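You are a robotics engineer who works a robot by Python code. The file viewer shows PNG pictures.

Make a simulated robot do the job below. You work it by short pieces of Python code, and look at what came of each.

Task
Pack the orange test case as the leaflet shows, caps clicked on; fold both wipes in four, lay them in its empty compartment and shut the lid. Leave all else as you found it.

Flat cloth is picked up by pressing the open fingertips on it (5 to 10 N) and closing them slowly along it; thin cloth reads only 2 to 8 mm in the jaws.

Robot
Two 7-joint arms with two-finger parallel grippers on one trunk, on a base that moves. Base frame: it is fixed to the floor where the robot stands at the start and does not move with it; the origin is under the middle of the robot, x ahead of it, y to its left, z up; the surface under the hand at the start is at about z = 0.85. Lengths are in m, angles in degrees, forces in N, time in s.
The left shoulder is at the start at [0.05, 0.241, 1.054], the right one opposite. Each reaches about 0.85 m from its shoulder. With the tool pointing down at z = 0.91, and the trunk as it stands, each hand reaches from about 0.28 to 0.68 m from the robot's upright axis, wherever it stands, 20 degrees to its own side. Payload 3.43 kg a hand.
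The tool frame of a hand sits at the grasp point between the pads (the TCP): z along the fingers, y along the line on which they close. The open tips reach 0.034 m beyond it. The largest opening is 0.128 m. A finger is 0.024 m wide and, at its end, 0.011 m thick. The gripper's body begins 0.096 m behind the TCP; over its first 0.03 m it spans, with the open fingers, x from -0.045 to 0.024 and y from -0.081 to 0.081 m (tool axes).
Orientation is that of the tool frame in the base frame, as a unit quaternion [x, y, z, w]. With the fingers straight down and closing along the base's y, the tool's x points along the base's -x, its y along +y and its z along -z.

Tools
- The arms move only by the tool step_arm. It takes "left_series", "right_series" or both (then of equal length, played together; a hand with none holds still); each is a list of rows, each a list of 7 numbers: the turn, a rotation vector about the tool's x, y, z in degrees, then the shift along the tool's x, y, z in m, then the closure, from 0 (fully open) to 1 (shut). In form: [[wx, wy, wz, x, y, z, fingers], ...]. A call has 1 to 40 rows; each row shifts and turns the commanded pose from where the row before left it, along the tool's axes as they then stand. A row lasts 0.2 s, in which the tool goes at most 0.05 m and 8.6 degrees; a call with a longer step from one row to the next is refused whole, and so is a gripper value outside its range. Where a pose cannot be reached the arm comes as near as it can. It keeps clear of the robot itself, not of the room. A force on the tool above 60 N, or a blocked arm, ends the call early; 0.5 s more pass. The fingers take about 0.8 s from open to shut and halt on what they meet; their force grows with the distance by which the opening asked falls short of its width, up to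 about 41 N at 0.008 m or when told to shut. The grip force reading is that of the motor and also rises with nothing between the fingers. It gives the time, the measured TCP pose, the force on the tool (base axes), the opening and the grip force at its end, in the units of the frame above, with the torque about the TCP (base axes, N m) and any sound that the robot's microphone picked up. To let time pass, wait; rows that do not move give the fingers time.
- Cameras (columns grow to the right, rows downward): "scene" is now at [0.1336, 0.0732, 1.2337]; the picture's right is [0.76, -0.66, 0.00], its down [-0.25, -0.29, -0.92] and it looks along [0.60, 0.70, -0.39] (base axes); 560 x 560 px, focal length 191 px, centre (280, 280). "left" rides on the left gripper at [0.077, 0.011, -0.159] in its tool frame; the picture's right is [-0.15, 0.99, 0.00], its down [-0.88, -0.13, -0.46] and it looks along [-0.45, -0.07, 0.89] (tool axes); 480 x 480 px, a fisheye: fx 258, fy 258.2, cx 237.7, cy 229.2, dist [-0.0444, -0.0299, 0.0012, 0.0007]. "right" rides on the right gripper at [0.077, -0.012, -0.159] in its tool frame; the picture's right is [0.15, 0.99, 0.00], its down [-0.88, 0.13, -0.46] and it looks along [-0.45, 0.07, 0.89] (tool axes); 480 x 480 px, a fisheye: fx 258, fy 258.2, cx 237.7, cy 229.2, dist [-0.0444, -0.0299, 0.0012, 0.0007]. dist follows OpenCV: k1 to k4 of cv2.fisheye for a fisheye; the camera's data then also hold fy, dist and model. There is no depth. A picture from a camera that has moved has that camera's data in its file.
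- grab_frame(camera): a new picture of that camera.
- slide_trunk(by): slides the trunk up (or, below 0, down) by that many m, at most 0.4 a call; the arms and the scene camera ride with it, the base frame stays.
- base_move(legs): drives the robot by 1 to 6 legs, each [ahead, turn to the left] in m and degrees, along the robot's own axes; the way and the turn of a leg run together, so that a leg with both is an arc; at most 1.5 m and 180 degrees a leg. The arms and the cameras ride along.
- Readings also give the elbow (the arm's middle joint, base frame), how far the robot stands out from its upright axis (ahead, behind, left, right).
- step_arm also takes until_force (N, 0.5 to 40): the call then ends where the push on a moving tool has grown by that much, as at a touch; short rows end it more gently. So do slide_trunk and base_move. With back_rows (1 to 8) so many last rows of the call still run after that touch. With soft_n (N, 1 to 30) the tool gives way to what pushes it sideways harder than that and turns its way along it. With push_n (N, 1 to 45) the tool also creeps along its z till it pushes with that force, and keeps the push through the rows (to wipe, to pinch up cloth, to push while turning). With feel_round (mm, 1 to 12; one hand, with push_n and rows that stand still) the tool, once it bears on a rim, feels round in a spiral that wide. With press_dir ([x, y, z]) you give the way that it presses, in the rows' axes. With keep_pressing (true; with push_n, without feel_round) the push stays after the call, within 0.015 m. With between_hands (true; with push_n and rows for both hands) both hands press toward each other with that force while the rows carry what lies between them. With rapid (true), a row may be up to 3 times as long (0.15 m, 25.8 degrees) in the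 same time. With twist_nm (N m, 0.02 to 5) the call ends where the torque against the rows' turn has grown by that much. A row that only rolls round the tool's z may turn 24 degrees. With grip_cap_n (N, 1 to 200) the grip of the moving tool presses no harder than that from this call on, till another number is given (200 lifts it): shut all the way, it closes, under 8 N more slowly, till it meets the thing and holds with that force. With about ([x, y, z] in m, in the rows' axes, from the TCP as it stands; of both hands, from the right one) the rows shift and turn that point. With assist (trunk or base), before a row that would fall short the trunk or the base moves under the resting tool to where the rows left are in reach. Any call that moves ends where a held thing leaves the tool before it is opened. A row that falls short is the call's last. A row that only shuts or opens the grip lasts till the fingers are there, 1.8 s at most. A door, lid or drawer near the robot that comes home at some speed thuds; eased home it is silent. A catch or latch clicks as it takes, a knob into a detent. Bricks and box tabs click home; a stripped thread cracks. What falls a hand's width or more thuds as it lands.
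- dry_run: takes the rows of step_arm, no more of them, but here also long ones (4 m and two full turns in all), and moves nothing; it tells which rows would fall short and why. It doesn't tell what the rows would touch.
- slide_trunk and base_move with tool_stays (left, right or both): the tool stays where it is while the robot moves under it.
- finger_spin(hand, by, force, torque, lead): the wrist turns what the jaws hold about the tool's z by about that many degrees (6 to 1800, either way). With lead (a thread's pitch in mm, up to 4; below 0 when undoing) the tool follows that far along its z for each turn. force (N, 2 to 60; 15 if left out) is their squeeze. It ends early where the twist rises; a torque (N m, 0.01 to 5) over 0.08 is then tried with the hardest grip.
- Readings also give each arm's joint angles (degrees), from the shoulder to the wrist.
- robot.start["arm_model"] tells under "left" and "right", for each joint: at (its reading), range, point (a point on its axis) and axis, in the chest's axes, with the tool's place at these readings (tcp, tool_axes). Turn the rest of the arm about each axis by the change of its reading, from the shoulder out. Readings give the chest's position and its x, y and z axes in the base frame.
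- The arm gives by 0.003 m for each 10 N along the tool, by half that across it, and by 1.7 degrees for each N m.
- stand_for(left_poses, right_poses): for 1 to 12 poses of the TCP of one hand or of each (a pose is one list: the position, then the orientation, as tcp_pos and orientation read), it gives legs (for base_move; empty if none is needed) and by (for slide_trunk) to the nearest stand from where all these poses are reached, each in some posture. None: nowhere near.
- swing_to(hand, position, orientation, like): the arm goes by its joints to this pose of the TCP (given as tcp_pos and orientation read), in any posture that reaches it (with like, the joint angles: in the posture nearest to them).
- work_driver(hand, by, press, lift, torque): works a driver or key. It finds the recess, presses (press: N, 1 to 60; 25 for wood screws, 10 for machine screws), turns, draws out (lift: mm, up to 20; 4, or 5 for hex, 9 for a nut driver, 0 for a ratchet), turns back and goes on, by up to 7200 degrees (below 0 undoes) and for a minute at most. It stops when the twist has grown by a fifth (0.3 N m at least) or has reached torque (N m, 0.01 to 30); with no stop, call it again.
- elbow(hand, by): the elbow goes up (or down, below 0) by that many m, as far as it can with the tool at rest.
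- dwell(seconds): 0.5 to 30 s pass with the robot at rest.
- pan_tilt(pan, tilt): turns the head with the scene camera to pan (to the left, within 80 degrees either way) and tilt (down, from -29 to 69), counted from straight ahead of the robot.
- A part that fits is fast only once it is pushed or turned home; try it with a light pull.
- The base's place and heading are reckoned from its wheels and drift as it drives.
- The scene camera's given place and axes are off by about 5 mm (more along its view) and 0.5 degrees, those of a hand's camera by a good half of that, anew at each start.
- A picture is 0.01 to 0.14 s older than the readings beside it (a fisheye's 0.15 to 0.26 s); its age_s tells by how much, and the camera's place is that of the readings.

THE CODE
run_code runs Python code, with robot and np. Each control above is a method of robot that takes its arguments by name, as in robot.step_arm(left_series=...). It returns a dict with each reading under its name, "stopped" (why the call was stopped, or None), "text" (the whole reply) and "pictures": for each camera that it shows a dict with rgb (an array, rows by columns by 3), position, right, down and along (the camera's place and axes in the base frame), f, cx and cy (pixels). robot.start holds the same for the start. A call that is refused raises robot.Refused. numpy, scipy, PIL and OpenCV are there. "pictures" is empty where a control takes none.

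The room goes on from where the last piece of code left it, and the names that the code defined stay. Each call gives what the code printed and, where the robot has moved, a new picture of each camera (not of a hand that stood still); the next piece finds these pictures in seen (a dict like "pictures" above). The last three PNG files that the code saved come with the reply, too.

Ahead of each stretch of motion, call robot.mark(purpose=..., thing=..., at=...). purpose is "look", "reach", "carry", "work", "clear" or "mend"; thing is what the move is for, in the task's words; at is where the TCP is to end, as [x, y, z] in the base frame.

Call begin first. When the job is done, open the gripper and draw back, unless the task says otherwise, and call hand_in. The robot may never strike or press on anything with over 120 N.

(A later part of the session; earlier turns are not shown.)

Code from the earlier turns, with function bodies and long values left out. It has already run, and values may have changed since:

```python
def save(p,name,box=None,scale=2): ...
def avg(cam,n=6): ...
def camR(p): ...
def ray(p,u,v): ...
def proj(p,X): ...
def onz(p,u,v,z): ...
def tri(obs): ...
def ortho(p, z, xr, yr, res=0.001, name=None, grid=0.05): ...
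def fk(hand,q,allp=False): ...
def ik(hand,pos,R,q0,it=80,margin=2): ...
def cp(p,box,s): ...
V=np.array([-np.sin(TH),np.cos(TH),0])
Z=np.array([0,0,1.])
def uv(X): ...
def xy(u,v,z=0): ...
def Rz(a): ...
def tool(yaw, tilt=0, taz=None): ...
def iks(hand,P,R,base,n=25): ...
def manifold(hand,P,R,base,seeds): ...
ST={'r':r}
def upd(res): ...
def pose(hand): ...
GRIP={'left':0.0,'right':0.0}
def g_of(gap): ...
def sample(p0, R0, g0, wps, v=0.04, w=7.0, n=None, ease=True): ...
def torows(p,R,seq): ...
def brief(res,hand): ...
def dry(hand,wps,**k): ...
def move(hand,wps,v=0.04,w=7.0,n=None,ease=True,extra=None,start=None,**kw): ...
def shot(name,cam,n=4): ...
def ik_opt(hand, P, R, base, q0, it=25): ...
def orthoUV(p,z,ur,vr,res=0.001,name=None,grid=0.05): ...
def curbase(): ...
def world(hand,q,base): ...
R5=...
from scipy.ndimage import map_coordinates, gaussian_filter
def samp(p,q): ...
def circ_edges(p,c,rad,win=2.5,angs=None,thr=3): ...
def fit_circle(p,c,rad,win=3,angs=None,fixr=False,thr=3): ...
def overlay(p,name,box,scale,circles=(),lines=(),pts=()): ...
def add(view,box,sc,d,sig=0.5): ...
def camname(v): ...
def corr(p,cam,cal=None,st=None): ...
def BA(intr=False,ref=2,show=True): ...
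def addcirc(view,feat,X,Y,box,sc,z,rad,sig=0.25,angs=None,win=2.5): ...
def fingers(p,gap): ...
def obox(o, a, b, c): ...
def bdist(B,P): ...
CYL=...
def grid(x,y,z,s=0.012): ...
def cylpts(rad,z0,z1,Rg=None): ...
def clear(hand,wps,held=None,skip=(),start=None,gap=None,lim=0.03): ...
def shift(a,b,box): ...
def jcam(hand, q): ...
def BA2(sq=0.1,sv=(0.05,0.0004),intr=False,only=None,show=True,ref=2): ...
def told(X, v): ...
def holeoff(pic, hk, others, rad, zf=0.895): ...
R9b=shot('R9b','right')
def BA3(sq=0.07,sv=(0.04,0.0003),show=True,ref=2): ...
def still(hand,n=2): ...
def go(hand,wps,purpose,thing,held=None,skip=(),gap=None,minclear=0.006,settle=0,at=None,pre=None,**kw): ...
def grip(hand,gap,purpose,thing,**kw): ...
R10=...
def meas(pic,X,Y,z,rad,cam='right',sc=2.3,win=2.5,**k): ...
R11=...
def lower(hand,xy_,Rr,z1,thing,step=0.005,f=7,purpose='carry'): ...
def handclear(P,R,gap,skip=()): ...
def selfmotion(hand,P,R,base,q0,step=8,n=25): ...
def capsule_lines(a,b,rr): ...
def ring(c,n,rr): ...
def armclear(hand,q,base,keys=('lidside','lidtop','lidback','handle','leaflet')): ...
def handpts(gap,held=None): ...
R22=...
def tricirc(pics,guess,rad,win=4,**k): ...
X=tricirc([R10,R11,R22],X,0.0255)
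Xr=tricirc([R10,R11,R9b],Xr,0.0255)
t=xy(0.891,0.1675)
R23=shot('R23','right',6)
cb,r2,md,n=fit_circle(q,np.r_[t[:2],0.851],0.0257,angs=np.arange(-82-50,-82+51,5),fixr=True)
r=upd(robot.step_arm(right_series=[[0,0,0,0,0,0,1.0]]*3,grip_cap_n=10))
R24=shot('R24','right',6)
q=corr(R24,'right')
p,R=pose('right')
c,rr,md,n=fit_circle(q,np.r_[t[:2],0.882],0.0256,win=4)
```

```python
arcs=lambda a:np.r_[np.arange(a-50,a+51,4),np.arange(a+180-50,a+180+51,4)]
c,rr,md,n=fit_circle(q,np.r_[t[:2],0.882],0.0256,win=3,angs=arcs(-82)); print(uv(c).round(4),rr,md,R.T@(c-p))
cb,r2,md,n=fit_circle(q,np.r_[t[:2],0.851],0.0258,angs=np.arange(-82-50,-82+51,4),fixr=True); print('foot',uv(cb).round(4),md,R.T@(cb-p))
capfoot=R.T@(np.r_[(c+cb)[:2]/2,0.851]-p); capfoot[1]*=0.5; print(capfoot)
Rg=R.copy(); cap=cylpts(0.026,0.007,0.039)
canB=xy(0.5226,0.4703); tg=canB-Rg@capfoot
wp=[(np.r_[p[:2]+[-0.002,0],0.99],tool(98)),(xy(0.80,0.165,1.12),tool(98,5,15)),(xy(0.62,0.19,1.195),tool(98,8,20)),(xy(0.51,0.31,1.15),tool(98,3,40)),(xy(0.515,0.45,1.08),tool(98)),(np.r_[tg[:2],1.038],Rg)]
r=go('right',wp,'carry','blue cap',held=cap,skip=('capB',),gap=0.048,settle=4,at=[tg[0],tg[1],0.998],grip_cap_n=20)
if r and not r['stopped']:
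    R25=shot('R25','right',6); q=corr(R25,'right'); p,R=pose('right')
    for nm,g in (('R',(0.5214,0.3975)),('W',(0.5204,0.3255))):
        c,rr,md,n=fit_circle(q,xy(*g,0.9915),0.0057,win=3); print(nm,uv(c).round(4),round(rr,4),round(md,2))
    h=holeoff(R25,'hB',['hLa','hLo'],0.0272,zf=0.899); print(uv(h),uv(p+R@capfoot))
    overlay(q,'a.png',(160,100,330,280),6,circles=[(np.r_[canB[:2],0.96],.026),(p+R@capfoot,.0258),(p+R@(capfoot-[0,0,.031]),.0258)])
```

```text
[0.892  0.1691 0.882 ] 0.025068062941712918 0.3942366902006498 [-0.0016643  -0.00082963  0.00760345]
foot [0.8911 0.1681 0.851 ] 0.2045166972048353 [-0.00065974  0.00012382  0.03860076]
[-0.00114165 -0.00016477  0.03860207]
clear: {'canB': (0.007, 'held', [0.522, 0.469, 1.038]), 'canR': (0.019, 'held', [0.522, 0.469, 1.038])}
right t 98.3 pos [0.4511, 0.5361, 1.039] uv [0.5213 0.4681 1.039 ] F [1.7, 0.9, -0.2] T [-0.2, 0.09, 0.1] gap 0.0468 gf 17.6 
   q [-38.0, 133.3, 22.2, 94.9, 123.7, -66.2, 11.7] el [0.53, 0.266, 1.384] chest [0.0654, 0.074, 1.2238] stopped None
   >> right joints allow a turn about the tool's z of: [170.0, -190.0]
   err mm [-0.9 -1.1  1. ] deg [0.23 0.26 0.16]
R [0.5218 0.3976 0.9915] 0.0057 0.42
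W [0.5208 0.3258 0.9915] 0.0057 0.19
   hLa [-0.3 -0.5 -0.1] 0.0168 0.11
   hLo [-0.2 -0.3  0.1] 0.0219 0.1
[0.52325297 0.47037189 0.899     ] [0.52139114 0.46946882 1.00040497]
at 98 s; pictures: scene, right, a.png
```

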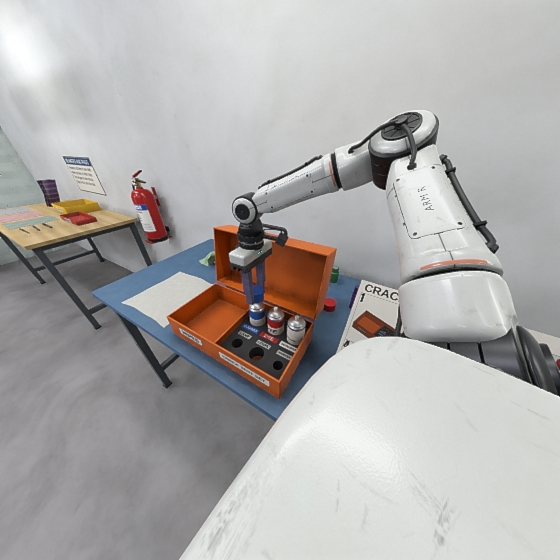

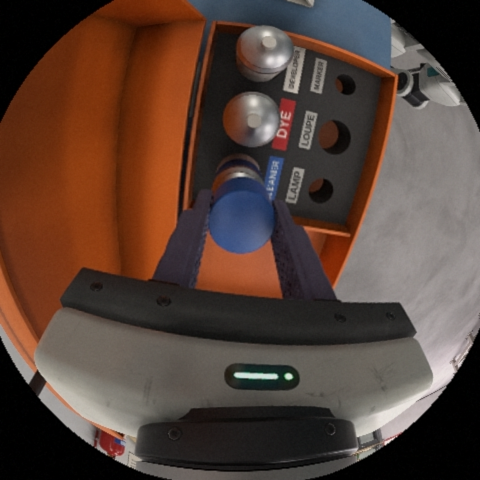

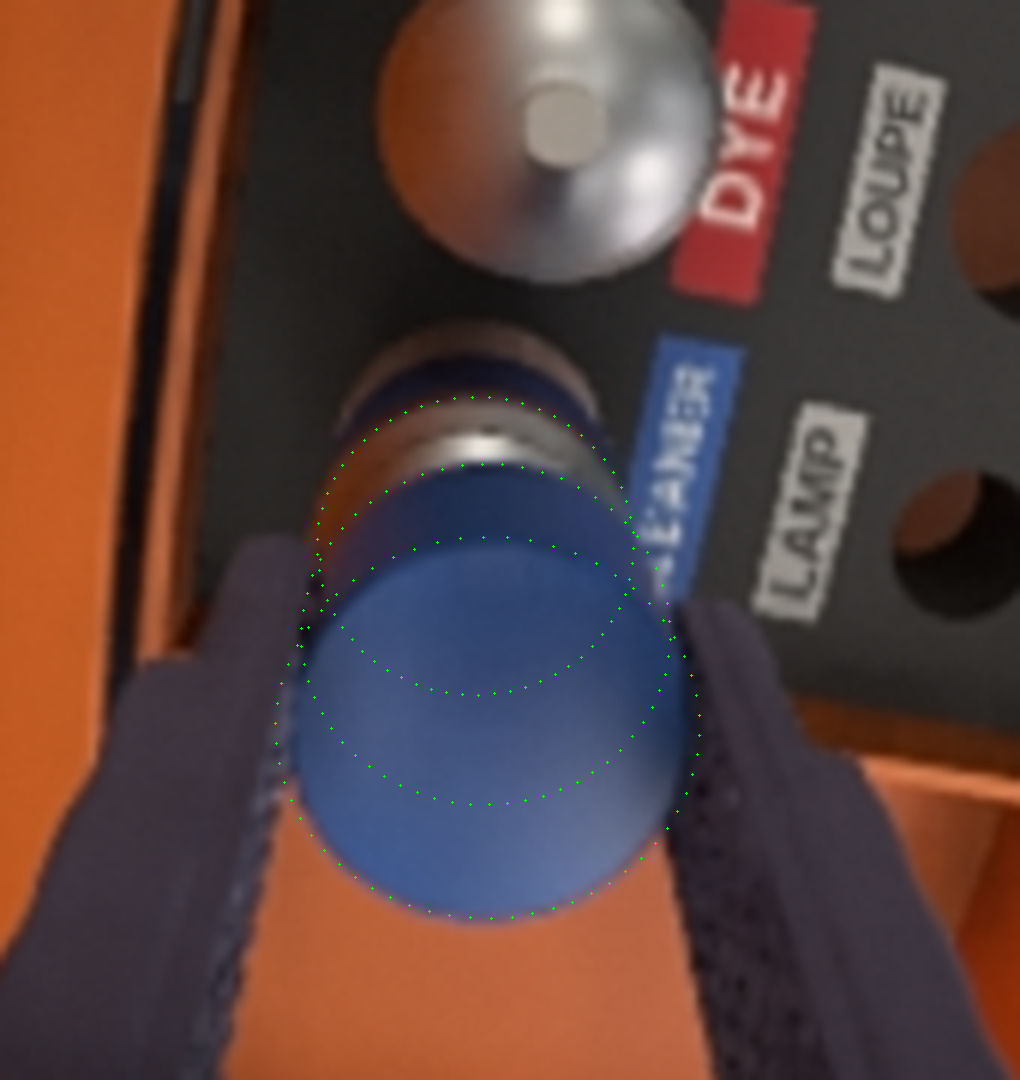

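```python
tg=xy(0.5229,0.4703)-Rg@capfoot
r=lower('right',tg,Rg,0.992,'blue cap',step=0.004,f=7)
R26=shot('R26','right',4); save(R26,'a.png',(160,100,330,280),6)
```

```text
right t 101.1 pos [0.4522, 0.5379, 1.0048] uv [0.5227 0.4697 1.0048] F [1.4, -1.2, 0.5] T [0.07, 0.22, 0.1] gap 0.0497 gf 21.7 
   q [-42.8, 133.6, 22.1, 94.7, 121.9, -62.2, 12.3] el [0.529, 0.279, 1.372] chest [0.0652, 0.0737, 1.2237] stopped stopped in row 12 (right hand): the force on the tool changed by as much as was asked; the commanded pose now lies on the row's line, as far along as the tool got
   >> right joints allow a turn about the tool's z of: [170.0, -190.0]
   >> stopped in row 12 (right hand): the force on the tool changed by as much as was asked; the commanded pose now lies on the row's line, as far along as the tool got
at 101 s; pictures: scene, right, a.png
```

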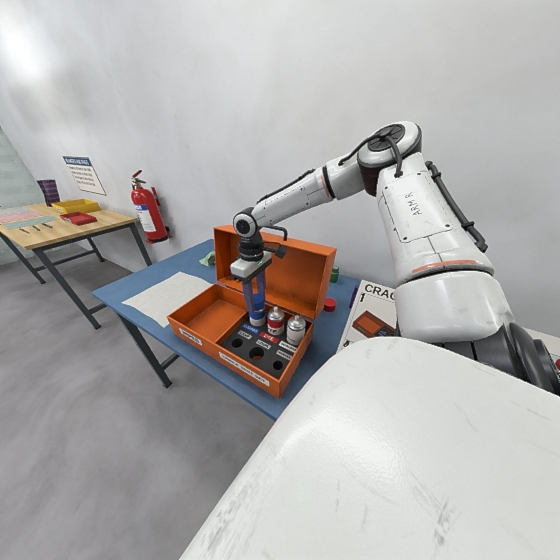

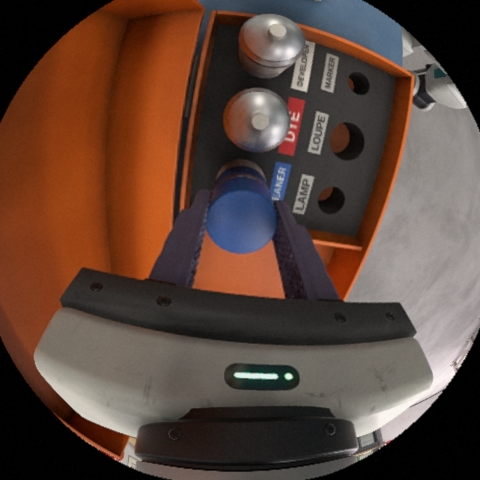

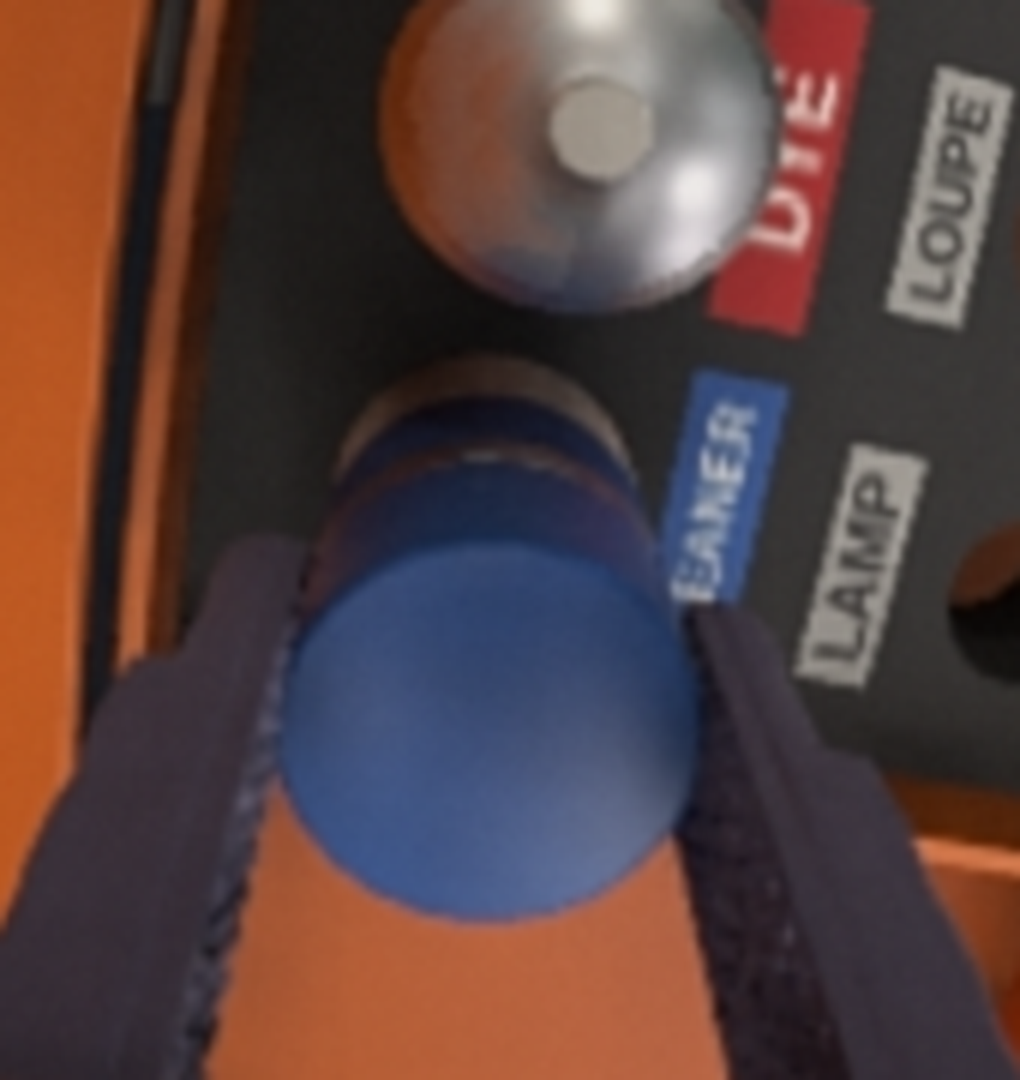

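```python
p,R=pose('right'); robot.mark(purpose='work',thing='blue cap',at=[p[0],p[1],0.998])
r=upd(robot.step_arm(right_series=[[0,0,0,0,0,0,1.0]]*7,push_n=25,grip_cap_n=35)); brief(r,'right')
R27=shot('R27','right',4); save(R27,'a.png',(160,100,330,280),6)
```

```text
right t 102.7 pos [0.4518, 0.5381, 1.0034] uv [0.5223 0.47   1.0034] F [3.2, -3.8, 24.8] T [0.05, 0.09, 0.08] gap 0.0497 gf 32.6 
   q [-43.0, 133.4, 22.1, 94.9, 121.3, -61.3, 12.7] el [0.53, 0.28, 1.371] chest [0.0641, 0.0718, 1.2238] stopped None
   >> right joints allow a turn about the tool's z of: [170.0, -190.0]
   >> heard: snap
at 103 s; pictures: scene, a.png
```

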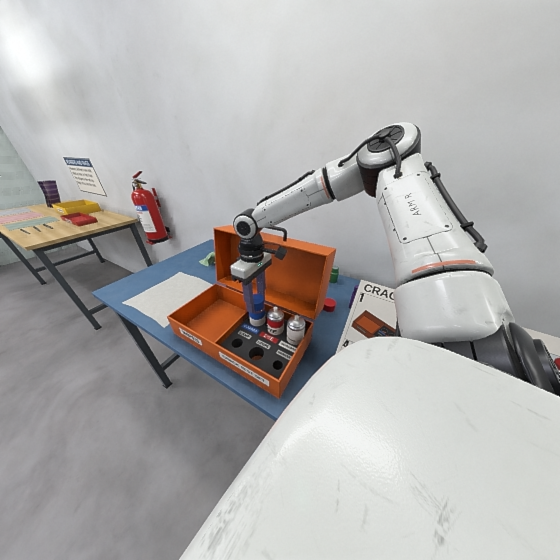

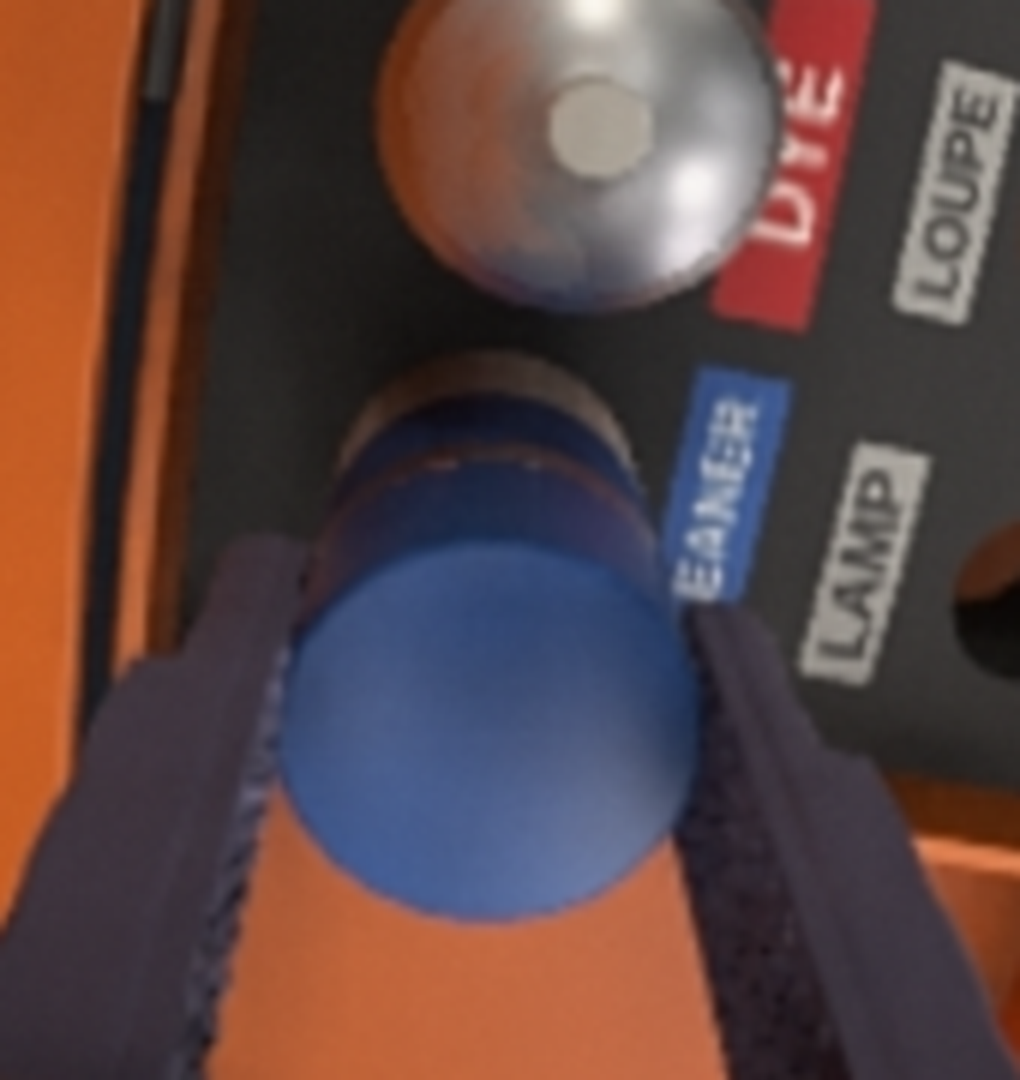

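```python
robot.mark(purpose='work',thing='blue cap',at=[p[0],p[1],1.008])
r=upd(robot.step_arm(right_series=[[0,0,0,0,0,-0.004,1.0]]*3+[[0,0,0,0,0,0,1.0]]*3)); brief(r,'right')
R28=shot('R28','right',4); save(np.hstack([R27['rgb'][140:270,190:300],R28['rgb'][140:270,190:300]]),'a.png',None,5.5)
print(shift(R27,R28,(222,168,262,200)))
```

```text
right t 104.0 pos [0.4526, 0.5385, 1.0036] uv [0.5231 0.4703 1.0036] F [0.3, 0.8, 0.5] T [0.31, 0.18, 0.08] gap 0.0497 gf 31.8 
   q [-42.6, 133.1, 22.0, 95.2, 121.2, -61.5, 12.6] el [0.531, 0.278, 1.371] chest [0.0652, 0.074, 1.2237] stopped None
   >> right joints allow a turn about the tool's z of: [170.0, -190.0]
(array([-0.07, -0.03], dtype=float32), 0.996)
at 104 s; pictures: scene, a.png
```

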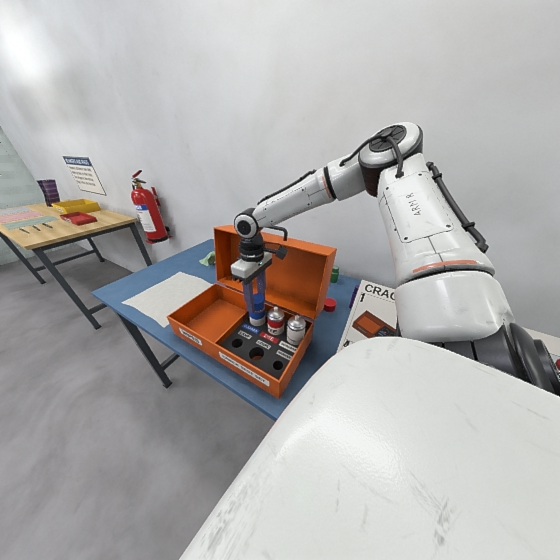

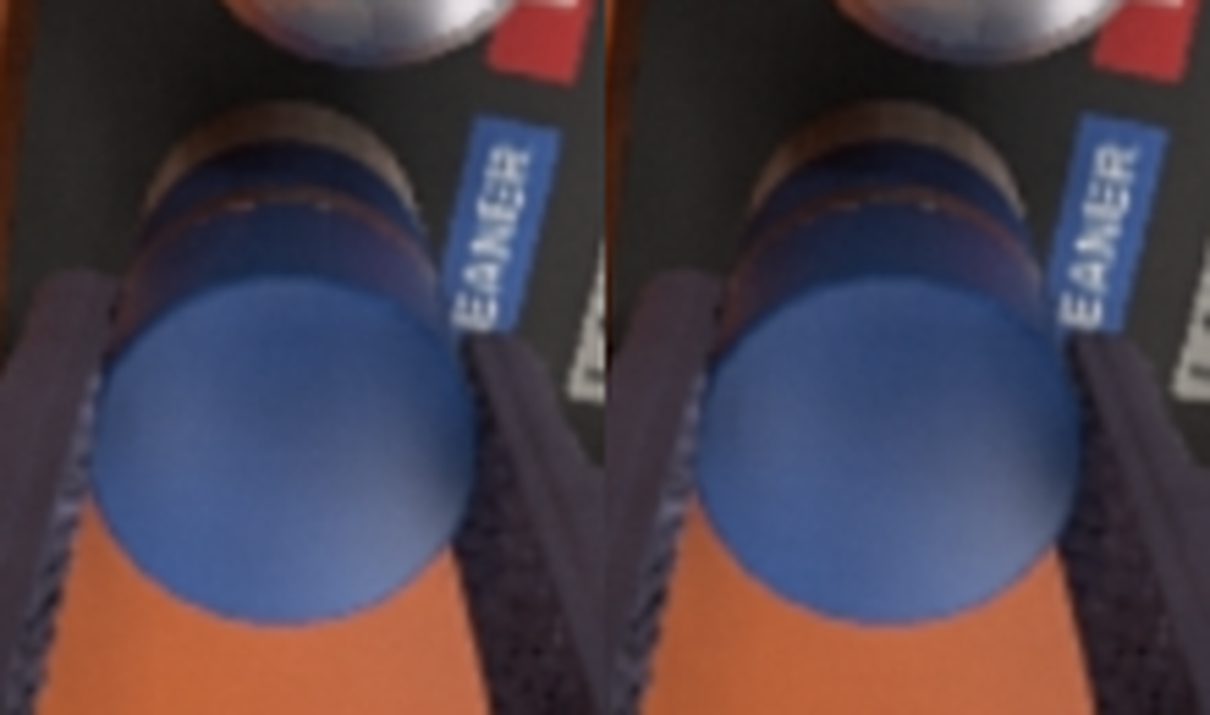

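```python
r=upd(robot.step_arm(right_series=[[0,0,0,0,0,-0.004,1.0]]*2+[[0,0,0,0,0,0,1.0]]*3)); brief(r,'right')
R29=shot('R29','right',4); save(np.hstack([R28['rgb'][140:270,190:300],R29['rgb'][140:270,190:300]]),'a.png',None,5.5)
print(shift(R28,R29,(222,168,262,200)))
```

```text
right t 105.1 pos [0.4528, 0.5381, 1.0089] uv [0.5233 0.4698 1.0089] F [0.5, 2.5, -5.1] T [0.35, 0.1, 0.02] gap 0.0497 gf 31.8 
   q [-41.7, 132.9, 22.1, 95.4, 121.4, -62.2, 12.7] el [0.532, 0.275, 1.373] chest [0.0655, 0.0744, 1.2238] stopped None
   >> right joints allow a turn about the tool's z of: [170.0, -190.0]
(array([ 0.09, -0.02], dtype=float32), 0.991)
at 105 s; pictures: scene, right, a.png
```

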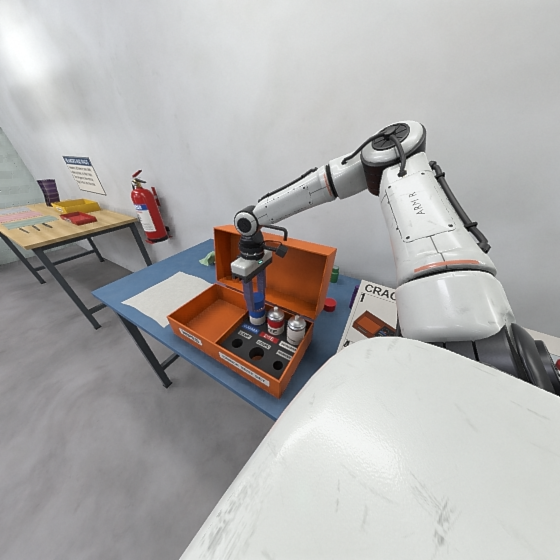

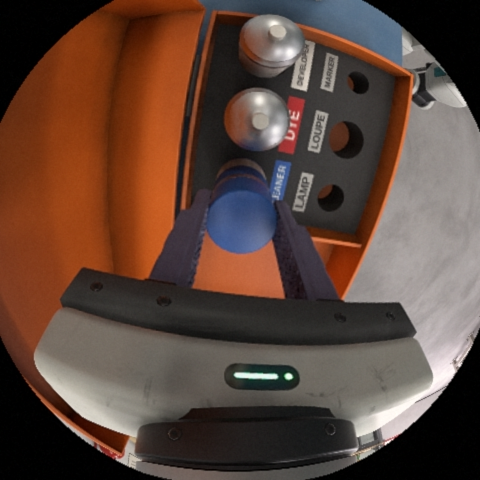

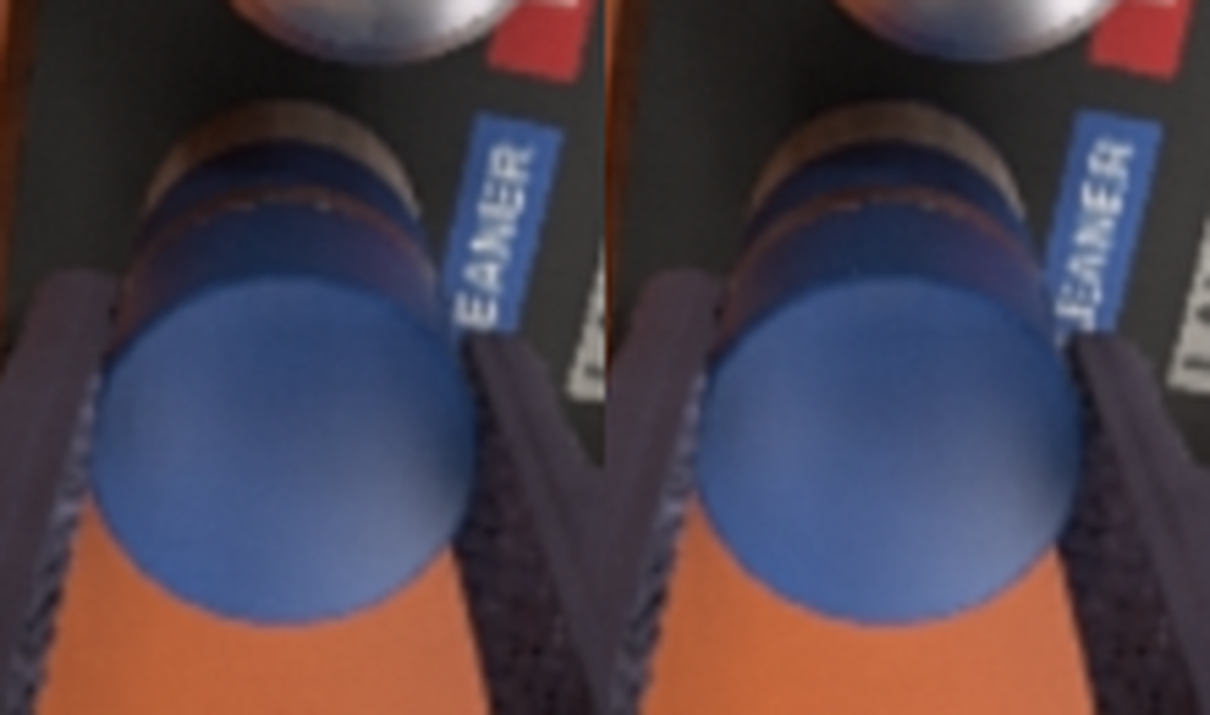

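```python
robot.mark(purpose='clear',thing='blue cap',at=[p[0],p[1],1.0036])
r=upd(robot.step_arm(right_series=[[0,0,0,0,0,0.004,1.0]]*2+[[0,0,0,0,0,0,1.0],[0,0,0,0,0,0,g_of(0.068)]])); GRIP['right']=g_of(0.068); brief(r,'right')
CYL['canB']=(0.5229,0.4703,.026,.997); del CYL['capB']
p,R=pose('right'); Rr=tool(135,15); capR=xy(0.7617,0.2864,0.868); Pg=capR-Rr[:,2]*0.023; print(uv(Pg))
wp=[(np.r_[p[:2],1.055],tool(98)),(xy(0.51,0.32,1.14),tool(102,4,50)),(xy(0.62,0.19,1.195),tool(110,10,50),g_of(0.075)),(xy(0.77,0.18,1.13),tool(125,14,100),g_of(0.075)),(Pg-Rr[:,2]*0.12+V*-0.02,Rr),(Pg-Rr[:,2]*0.06,Rr)]
r=go('right',wp,'reach','red cap',settle=4,minclear=0.005)
if r:
    print(armclear('right',r['right_joint angles'],curbase()))
    R30=shot('R30','right'); q=corr(R30,'right'); c,rr,md,n=fit_circle(q,xy(0.7617,0.2864,0.8815),0.0256,win=4); print(uv(c),rr,md); save(R30,'a.png',None,2)
```

```text
right t 106.4 pos [0.4525, 0.5369, 1.0024] uv [0.5228 0.4687 1.0024] F [1.1, 1.5, -0.5] T [-0.25, 0.06, -0.02] gap 0.0677 gf 0.1 
   q [-43.0, 133.1, 22.3, 94.9, 121.6, -62.1, 12.3] el [0.531, 0.279, 1.37] chest [0.0653, 0.074, 1.2238] stopped None
   >> right joints allow a turn about the tool's z of: [170.0, -190.0]
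[0.76528251 0.28164585 0.89021629]
clear: {'canB': (0.008, 'finger', [0.523, 0.469, 1.023]), 'lidtop': (0.03, 'body', [0.523, 0.469, 1.023])}
right t 111.5 pos [0.7295, 0.3742, 0.9494] uv [0.7745 0.269  0.9494] F [0.2, 0.0, 1.2] T [-0.03, -0.18, 0.14] gap 0.0745 gf 0.1 
   q [65.8, 100.5, -81.1, 73.5, 113.4, -73.1, -77.3] el [0.615, 0.083, 1.242] chest [0.0653, 0.074, 1.2246] stopped None
   >> right joints allow a turn about the tool's z of: [250.0, -90.0]
   err mm [-0.1 -0.2  1.2] deg [-0.16 -0.13  0.05]
(0.064, 'elbow', 'leaflet')
[0.7611472  0.28613966 0.8815    ] 0.025513080370726544 0.15348519948943834
at 112 s; pictures: scene, right, a.png
```

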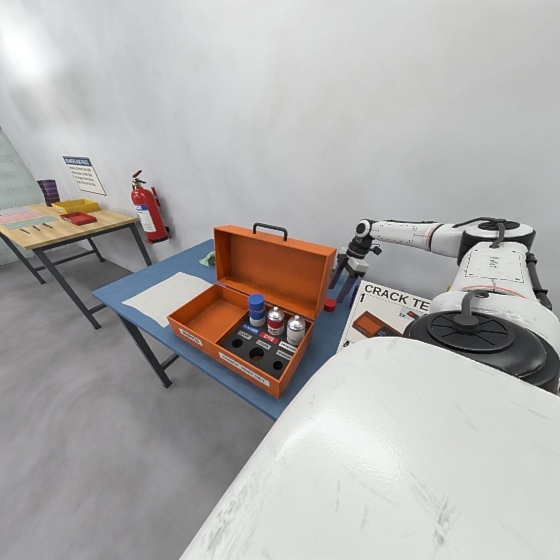

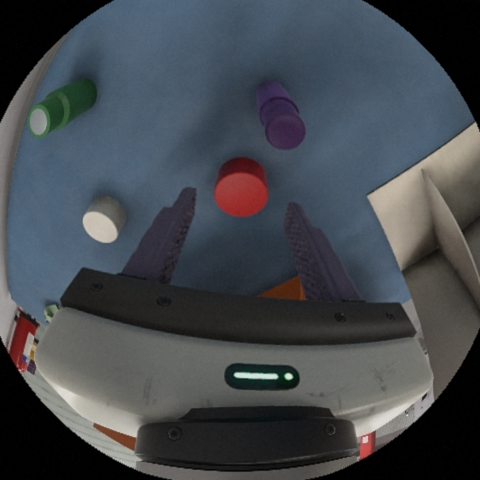

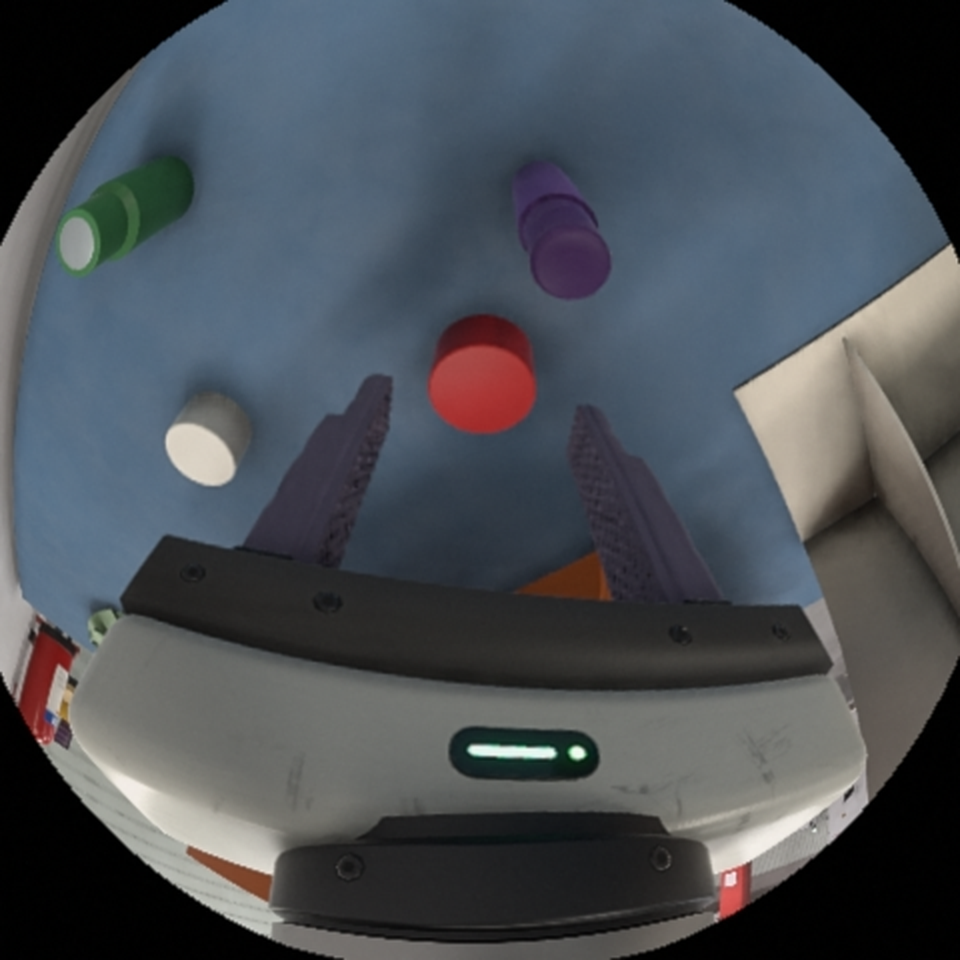

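```python
capR=xy(0.7613,0.2862,0.868); Pg=capR-Rr[:,2]*0.023
r=go('right',[(Pg,Rr,g_of(0.07))],'reach','red cap',v=0.025,skip=('capR',))
grip('right',None,'reach','red cap',grip_cap_n=20); R31=shot('R31','right',6); q=corr(R31,'right'); p,R=pose('right'); print(armclear('right',ST['r']['right_joint angles'],curbase()))
c,rr,md,n=fit_circle(q,np.r_[capR[:2],0.8815],0.0256,win=3,angs=arcs(-45),fixr=True); print(uv(c).round(4),rr,md)
cb,r2,md,n=fit_circle(q,np.r_[capR[:2],0.851],0.0257,angs=np.arange(-45-50,-45+51,4),fixr=True); print('foot',uv(cb).round(4),md)
capfoot=R.T@(np.r_[(c+cb)[:2]/2,0.851]-p); print(capfoot); Rg=R.copy()
overlay(q,'a.png',(180,150,300,270),8,circles=[(c,rr),(np.r_[c[:2],0.851],rr)])
```

```text
clear: {}
right t 112.8 pos [0.7177, 0.3853, 0.8902] uv [0.7643 0.2817 0.8902] F [-0.3, 1.8, -0.2] T [-0.44, -0.08, 0.16] gap 0.0716 gf 0.1 
   q [62.0, 96.2, -87.4, 72.4, 116.9, -63.2, -78.6] el [0.617, 0.104, 1.232] chest [0.0653, 0.0739, 1.2246] stopped None
   >> right joints allow a turn about the tool's z of: [250.0, -90.0]
   err mm [-0.6  0.1 -0. ] deg [-0.16 -0.13  0.05]
right t 114.3 pos [0.7186, 0.3855, 0.8901] uv [0.7653 0.2817 0.8901] F [-1.1, 1.6, -1.7] T [-0.25, -0.25, 0.02] gap 0.0482 gf 17.2 
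   q [61.9, 96.2, -87.4, 72.1, 117.2, -63.2, -78.8] el [0.617, 0.104, 1.232] chest [0.0654, 0.074, 1.2246] stopped None
   >> right joints allow a turn about the tool's z of: [250.0, -90.0]
(0.056, 'elbow', 'leaflet')
[0.7618 0.2869 0.8815] 0.0256 0.30972274997264787
foot [0.7623 0.2869 0.851 ] 0.24965421486216244
[ 0.00432245 -0.00054604  0.0393254 ]
at 114 s; pictures: scene, right, a.png
```

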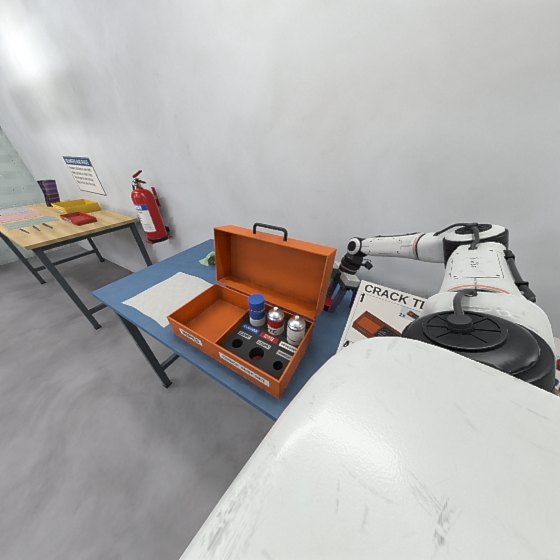

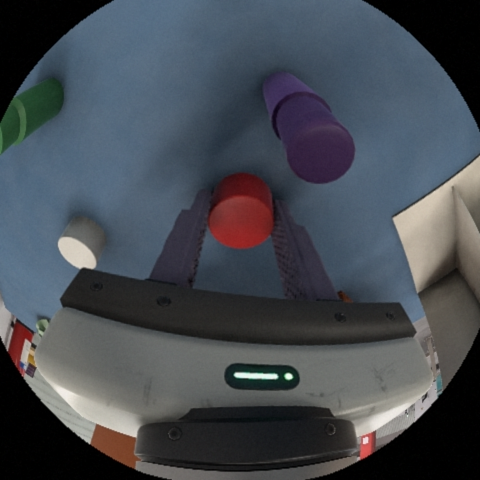

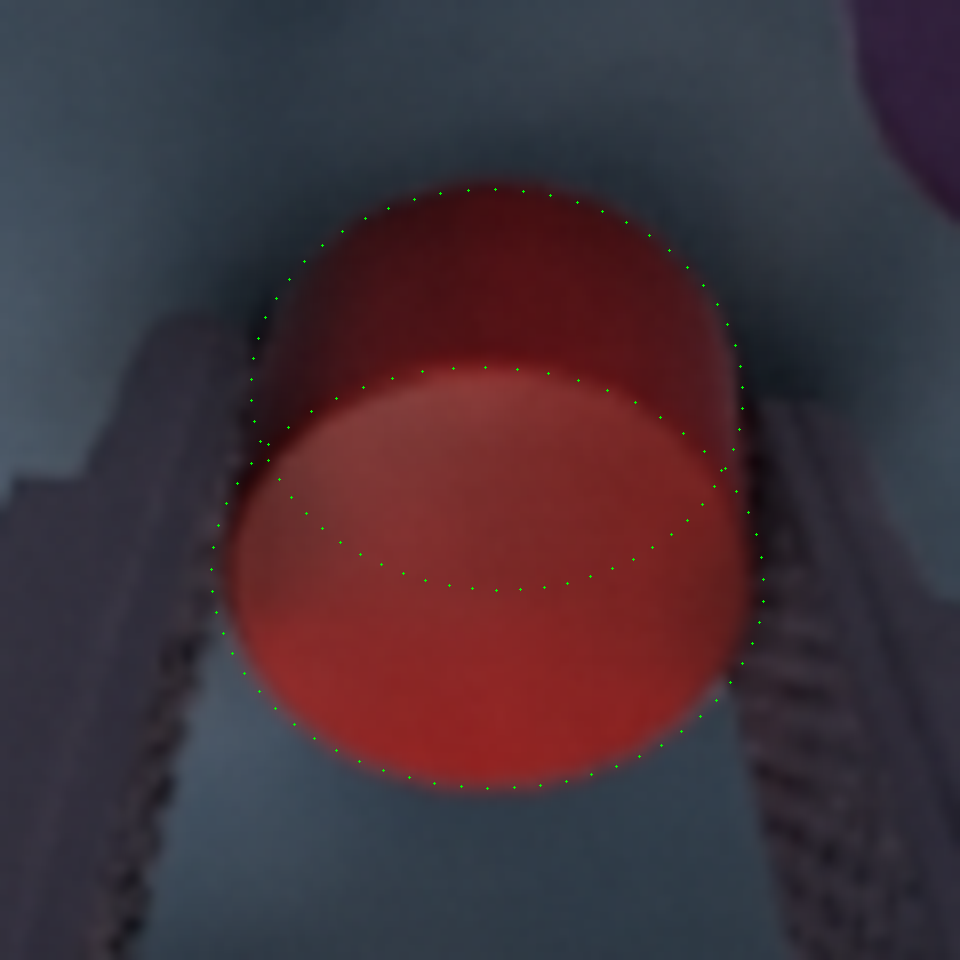

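```python
Rp=Rz(-32)@Rg; canR=xy(0.5218,0.3977); tg=canR+Z*1.0005-Rp@capfoot
held=capfoot+(cylpts(0.026,0,0.031)@Rg)
wp=[(p-R[:,2]*0.06,R),(p-R[:,2]*0.13-V*0.015,R),(xy(0.77,0.18,1.13),tool(122,14,100)),(xy(0.62,0.19,1.195),tool(108,11,55)),(xy(0.51,0.29,1.15),tool(103,12,80)),(xy(0.515,0.375,1.08),Rp),(tg,Rp)]
r=go('right',wp,'carry','red cap',held=held,skip=('capR',),gap=0.048,settle=4,at=tg-Z*0.036,minclear=0.005)
def canpos(pic,g,az):
    # can centre from the near arc of its shoulder
    q=corr(pic,'right'); c,rr,md,n=fit_circle(q,np.r_[g[:2],0.96],0.026,angs=np.arange(az+180-55,az+180+56,4),fixr=True,win=2.5); print('shoulder',uv(c).round(4),round(md,2),n); return c
if r and not r['stopped']:
    R32=shot('R32','right',6); q=corr(R32,'right'); p,R=pose('right')
    c,rr,md,n=fit_circle(q,xy(0.5208,0.3258,0.9915),0.0057,win=3); print('W',uv(c).round(4),round(rr,4),round(md,2))
    h=holeoff(R32,'hR',['hM','hLo'],0.0272,zf=0.899); print(uv(h),uv(p+R@capfoot)); canpos(R32,canR,103); canpos(R25,xy(0.5229,0.4703),98)
    overlay(q,'a.png',(160,100,330,280),6,circles=[(np.r_[canR[:2],0.96],.026),(p+R@capfoot,.0257),(p+R@capfoot+Z*.0305,.0257)])
```

```text
clear: {'mirror': (0.022, 'held', [0.785, 0.249, 0.997]), 'canR': (0.008, 'held', [0.522, 0.392, 1.04]), 'lidtop': (0.025, 'body', [0.522, 0.392, 1.04]), 'canW': (0.022, 'held', [0.522, 0.392, 1.04]), 'canB': (0.021, 'held', [0.522, 0.392, 1.04])}
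right t 119.2 pos [0.4619, 0.4606, 1.0395] uv [0.5215 0.3918 1.0395] F [0.3, 0.3, 0.0] T [-0.24, -0.04, 0.04] gap 0.0475 gf 18.1 
   q [2.1, 97.5, 2.3, 122.3, 93.6, -75.4, 19.4] el [0.615, 0.134, 1.266] chest [0.0654, 0.074, 1.2239] stopped None
   >> right joints allow a turn about the tool's z of: [150.0, -190.0]
   err mm [-0.3  0.1 -0.1] deg [ 0.11 -0.13 -0.26]
W [0.5208 0.3261 0.9915] 0.0058 0.12
   hM [-0.2 -0.   0.2] 0.0139 0.1
   hLo [-0.1 -0.2  0.1] 0.0219 0.11
[0.52219283 0.39851774 0.899     ] [0.52164182 0.39794686 1.00040937]
shoulder [0.5219 0.4004 0.96  ] 0.16 28
shoulder [0.5231 0.4709 0.96  ] 0.1 28
at 119 s; pictures: scene, right, a.png
```

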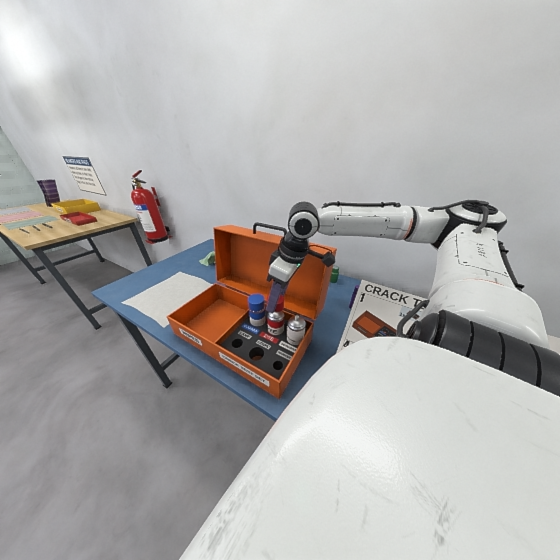

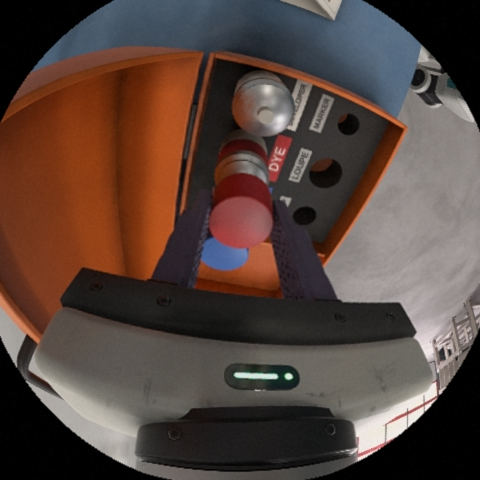

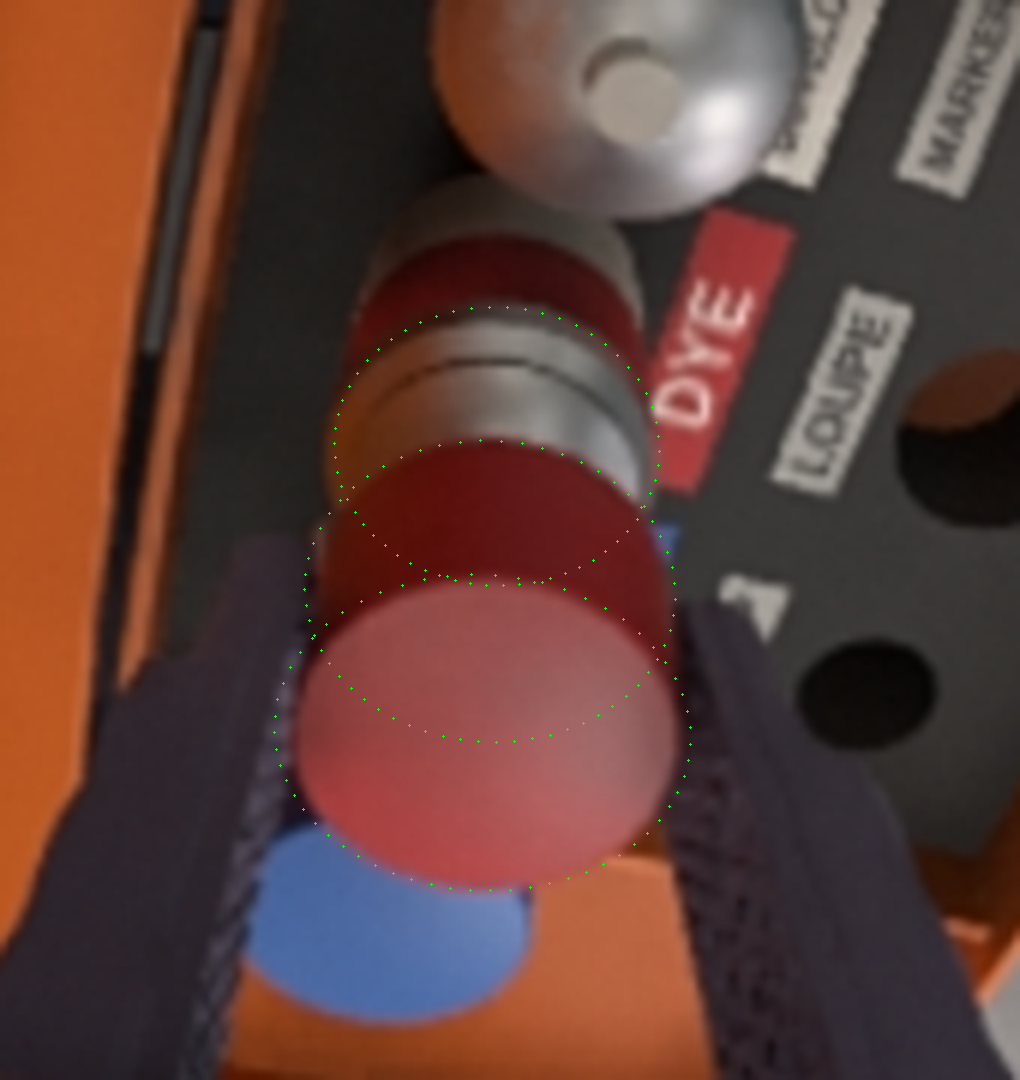

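```python
tg=xy(0.5220,0.3979)-Rp@capfoot
r=lower('right',tg,Rp,0.993,'red cap',step=0.004,f=7)
p,R=pose('right'); zc=(p+R@capfoot)[2]; print('cap bottom',zc)
R33=shot('R33','right',4); save(R33,'a.png',(160,100,330,280),6)
if zc<0.9675:
    robot.mark(purpose='work',thing='red cap',at=[p[0],p[1],p[2]-0.0015])
    r=upd(robot.step_arm(right_series=[[0,0,0,0,0,0,1.0]]*7,push_n=25,grip_cap_n=35,press_dir=(R.T@-Z).tolist())); brief(r,'right')
    R34=shot('R34','right',4); save(R34,'b.png',(160,100,330,280),6)
```

```text
right t 121.8 pos [0.4625, 0.4611, 1.0079] uv [0.5222 0.3922 1.0079] F [0.2, 1.7, -3.2] T [-0.31, 0.07, -0.05] gap 0.0497 gf 21.2 
   q [-0.2, 98.4, -2.2, 122.6, 90.8, -69.1, 19.3] el [0.614, 0.136, 1.268] chest [0.0653, 0.0739, 1.2235] stopped stopped in row 11 (right hand): the force on the tool changed by as much as was asked; the commanded pose now lies on the row's line, as far along as the tool got
   >> right joints allow a turn about the tool's z of: [150.0, -190.0]
   >> heard: snap
   >> stopped in row 11 (right hand): the force on the tool changed by as much as was asked; the commanded pose now lies on the row's line, as far along as the tool got
cap bottom 0.9688094889723685
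at 122 s; pictures: scene, right, a.png
```

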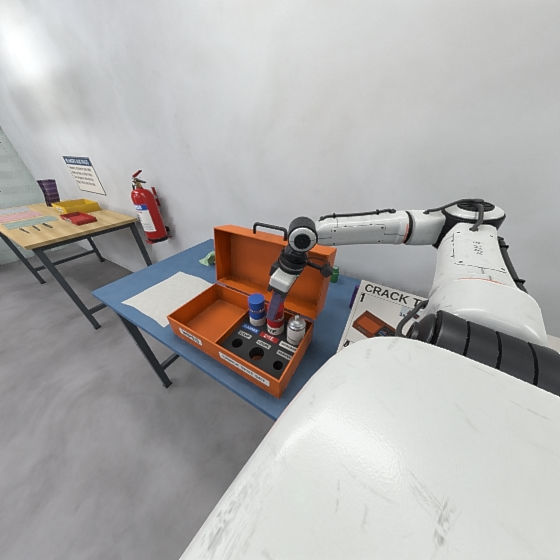

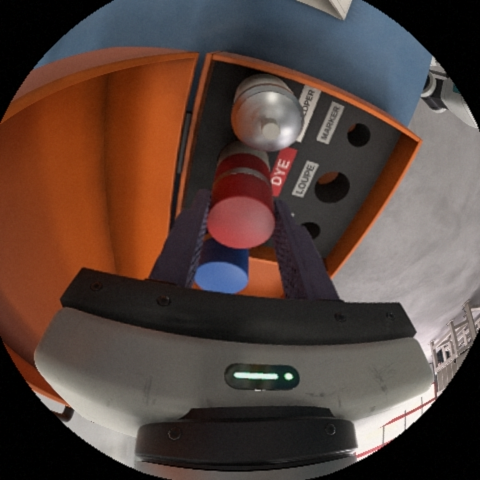

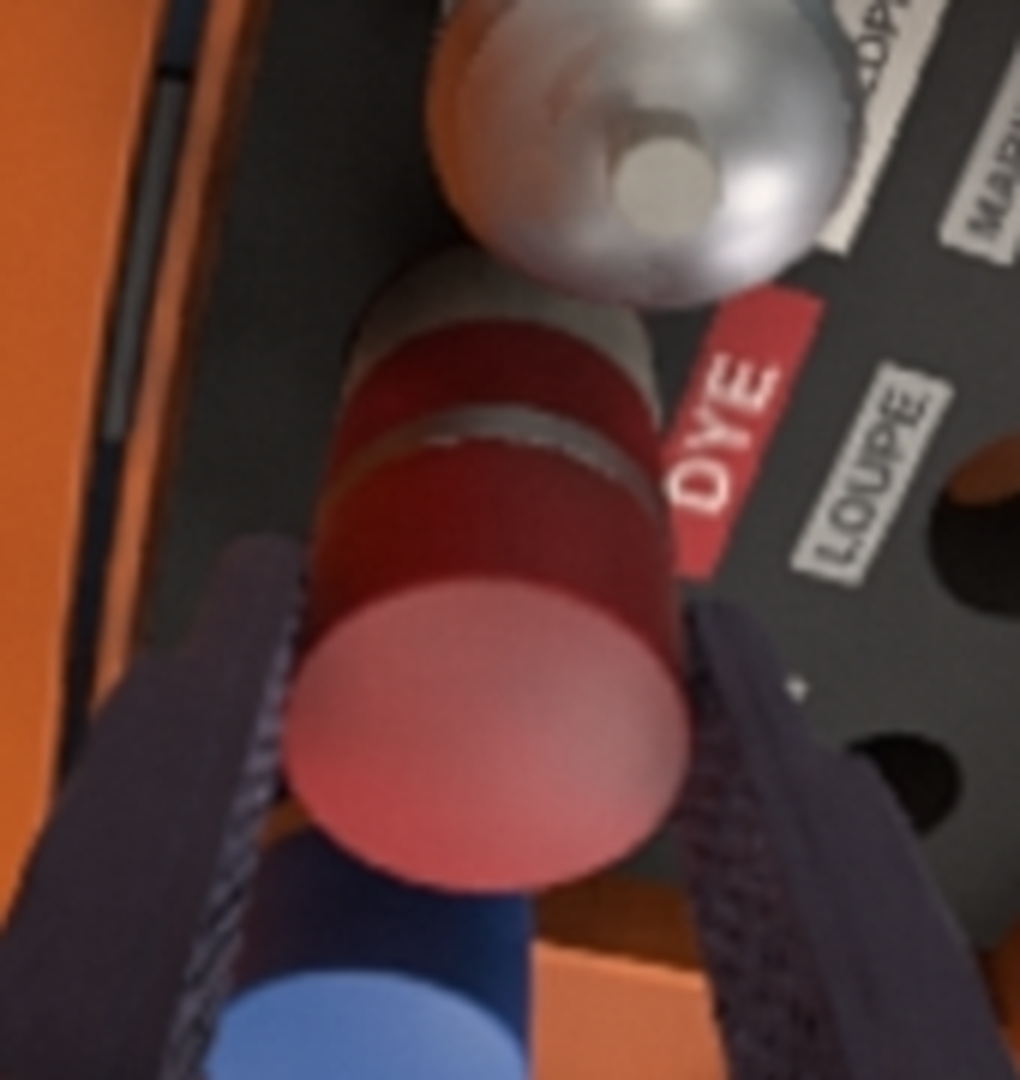

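```python
def edge_z(pic,cen,rad,az,z0,z1):
    q=corr(pic,'right'); zs=np.arange(z0,z1,0.0002); out=0
    for a in np.radians(np.arange(az+180-20,az+180+21,5)):
        P=np.stack([cen[0]+rad*np.cos(a)+0*zs,cen[1]+rad*np.sin(a)+0*zs,zs],-1); out=out+samp(q,proj(q,P))
    g=np.linalg.norm(gaussian_filter(out/9,(3,0),order=(1,0)),axis=1)
    from scipy.signal import find_peaks
    k,_=find_peaks(g,height=g.max()*0.15); return [(round(zs[i],4),round(g[i],1)) for i in k]
print(edge_z(R32,xy(0.522,0.398),0.026,103,0.905,0.985)); print(edge_z(R33,xy(0.522,0.398),0.026,103,0.905,1.005))
print('blue home',edge_z(R28,xy(0.523,0.4703),0.026,98,0.905,1.005))
```

```text
[(np.float64(0.9296), np.float64(1.8)), (np.float64(0.9574), np.float64(2.6)), (np.float64(0.9654), np.float64(4.7)), (np.float64(0.9766), np.float64(5.2)), (np.float64(0.9798), np.float64(4.9))]
[(np.float64(0.9326), np.float64(2.5)), (np.float64(0.96), np.float64(3.8)), (np.float64(0.9662), np.float64(1.0)), (np.float64(0.9694), np.float64(3.9)), (np.float64(1.0012), np.float64(5.5))]
blue home [(np.float64(0.93), np.float64(1.1)), (np.float64(0.9398), np.float64(0.2)), (np.float64(0.959), np.float64(0.8)), (np.float64(0.9696), np.float64(0.8)), (np.float64(1.0014), np.float64(1.6))]
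at 122 s; pictures: none, as the robot has not moved
```

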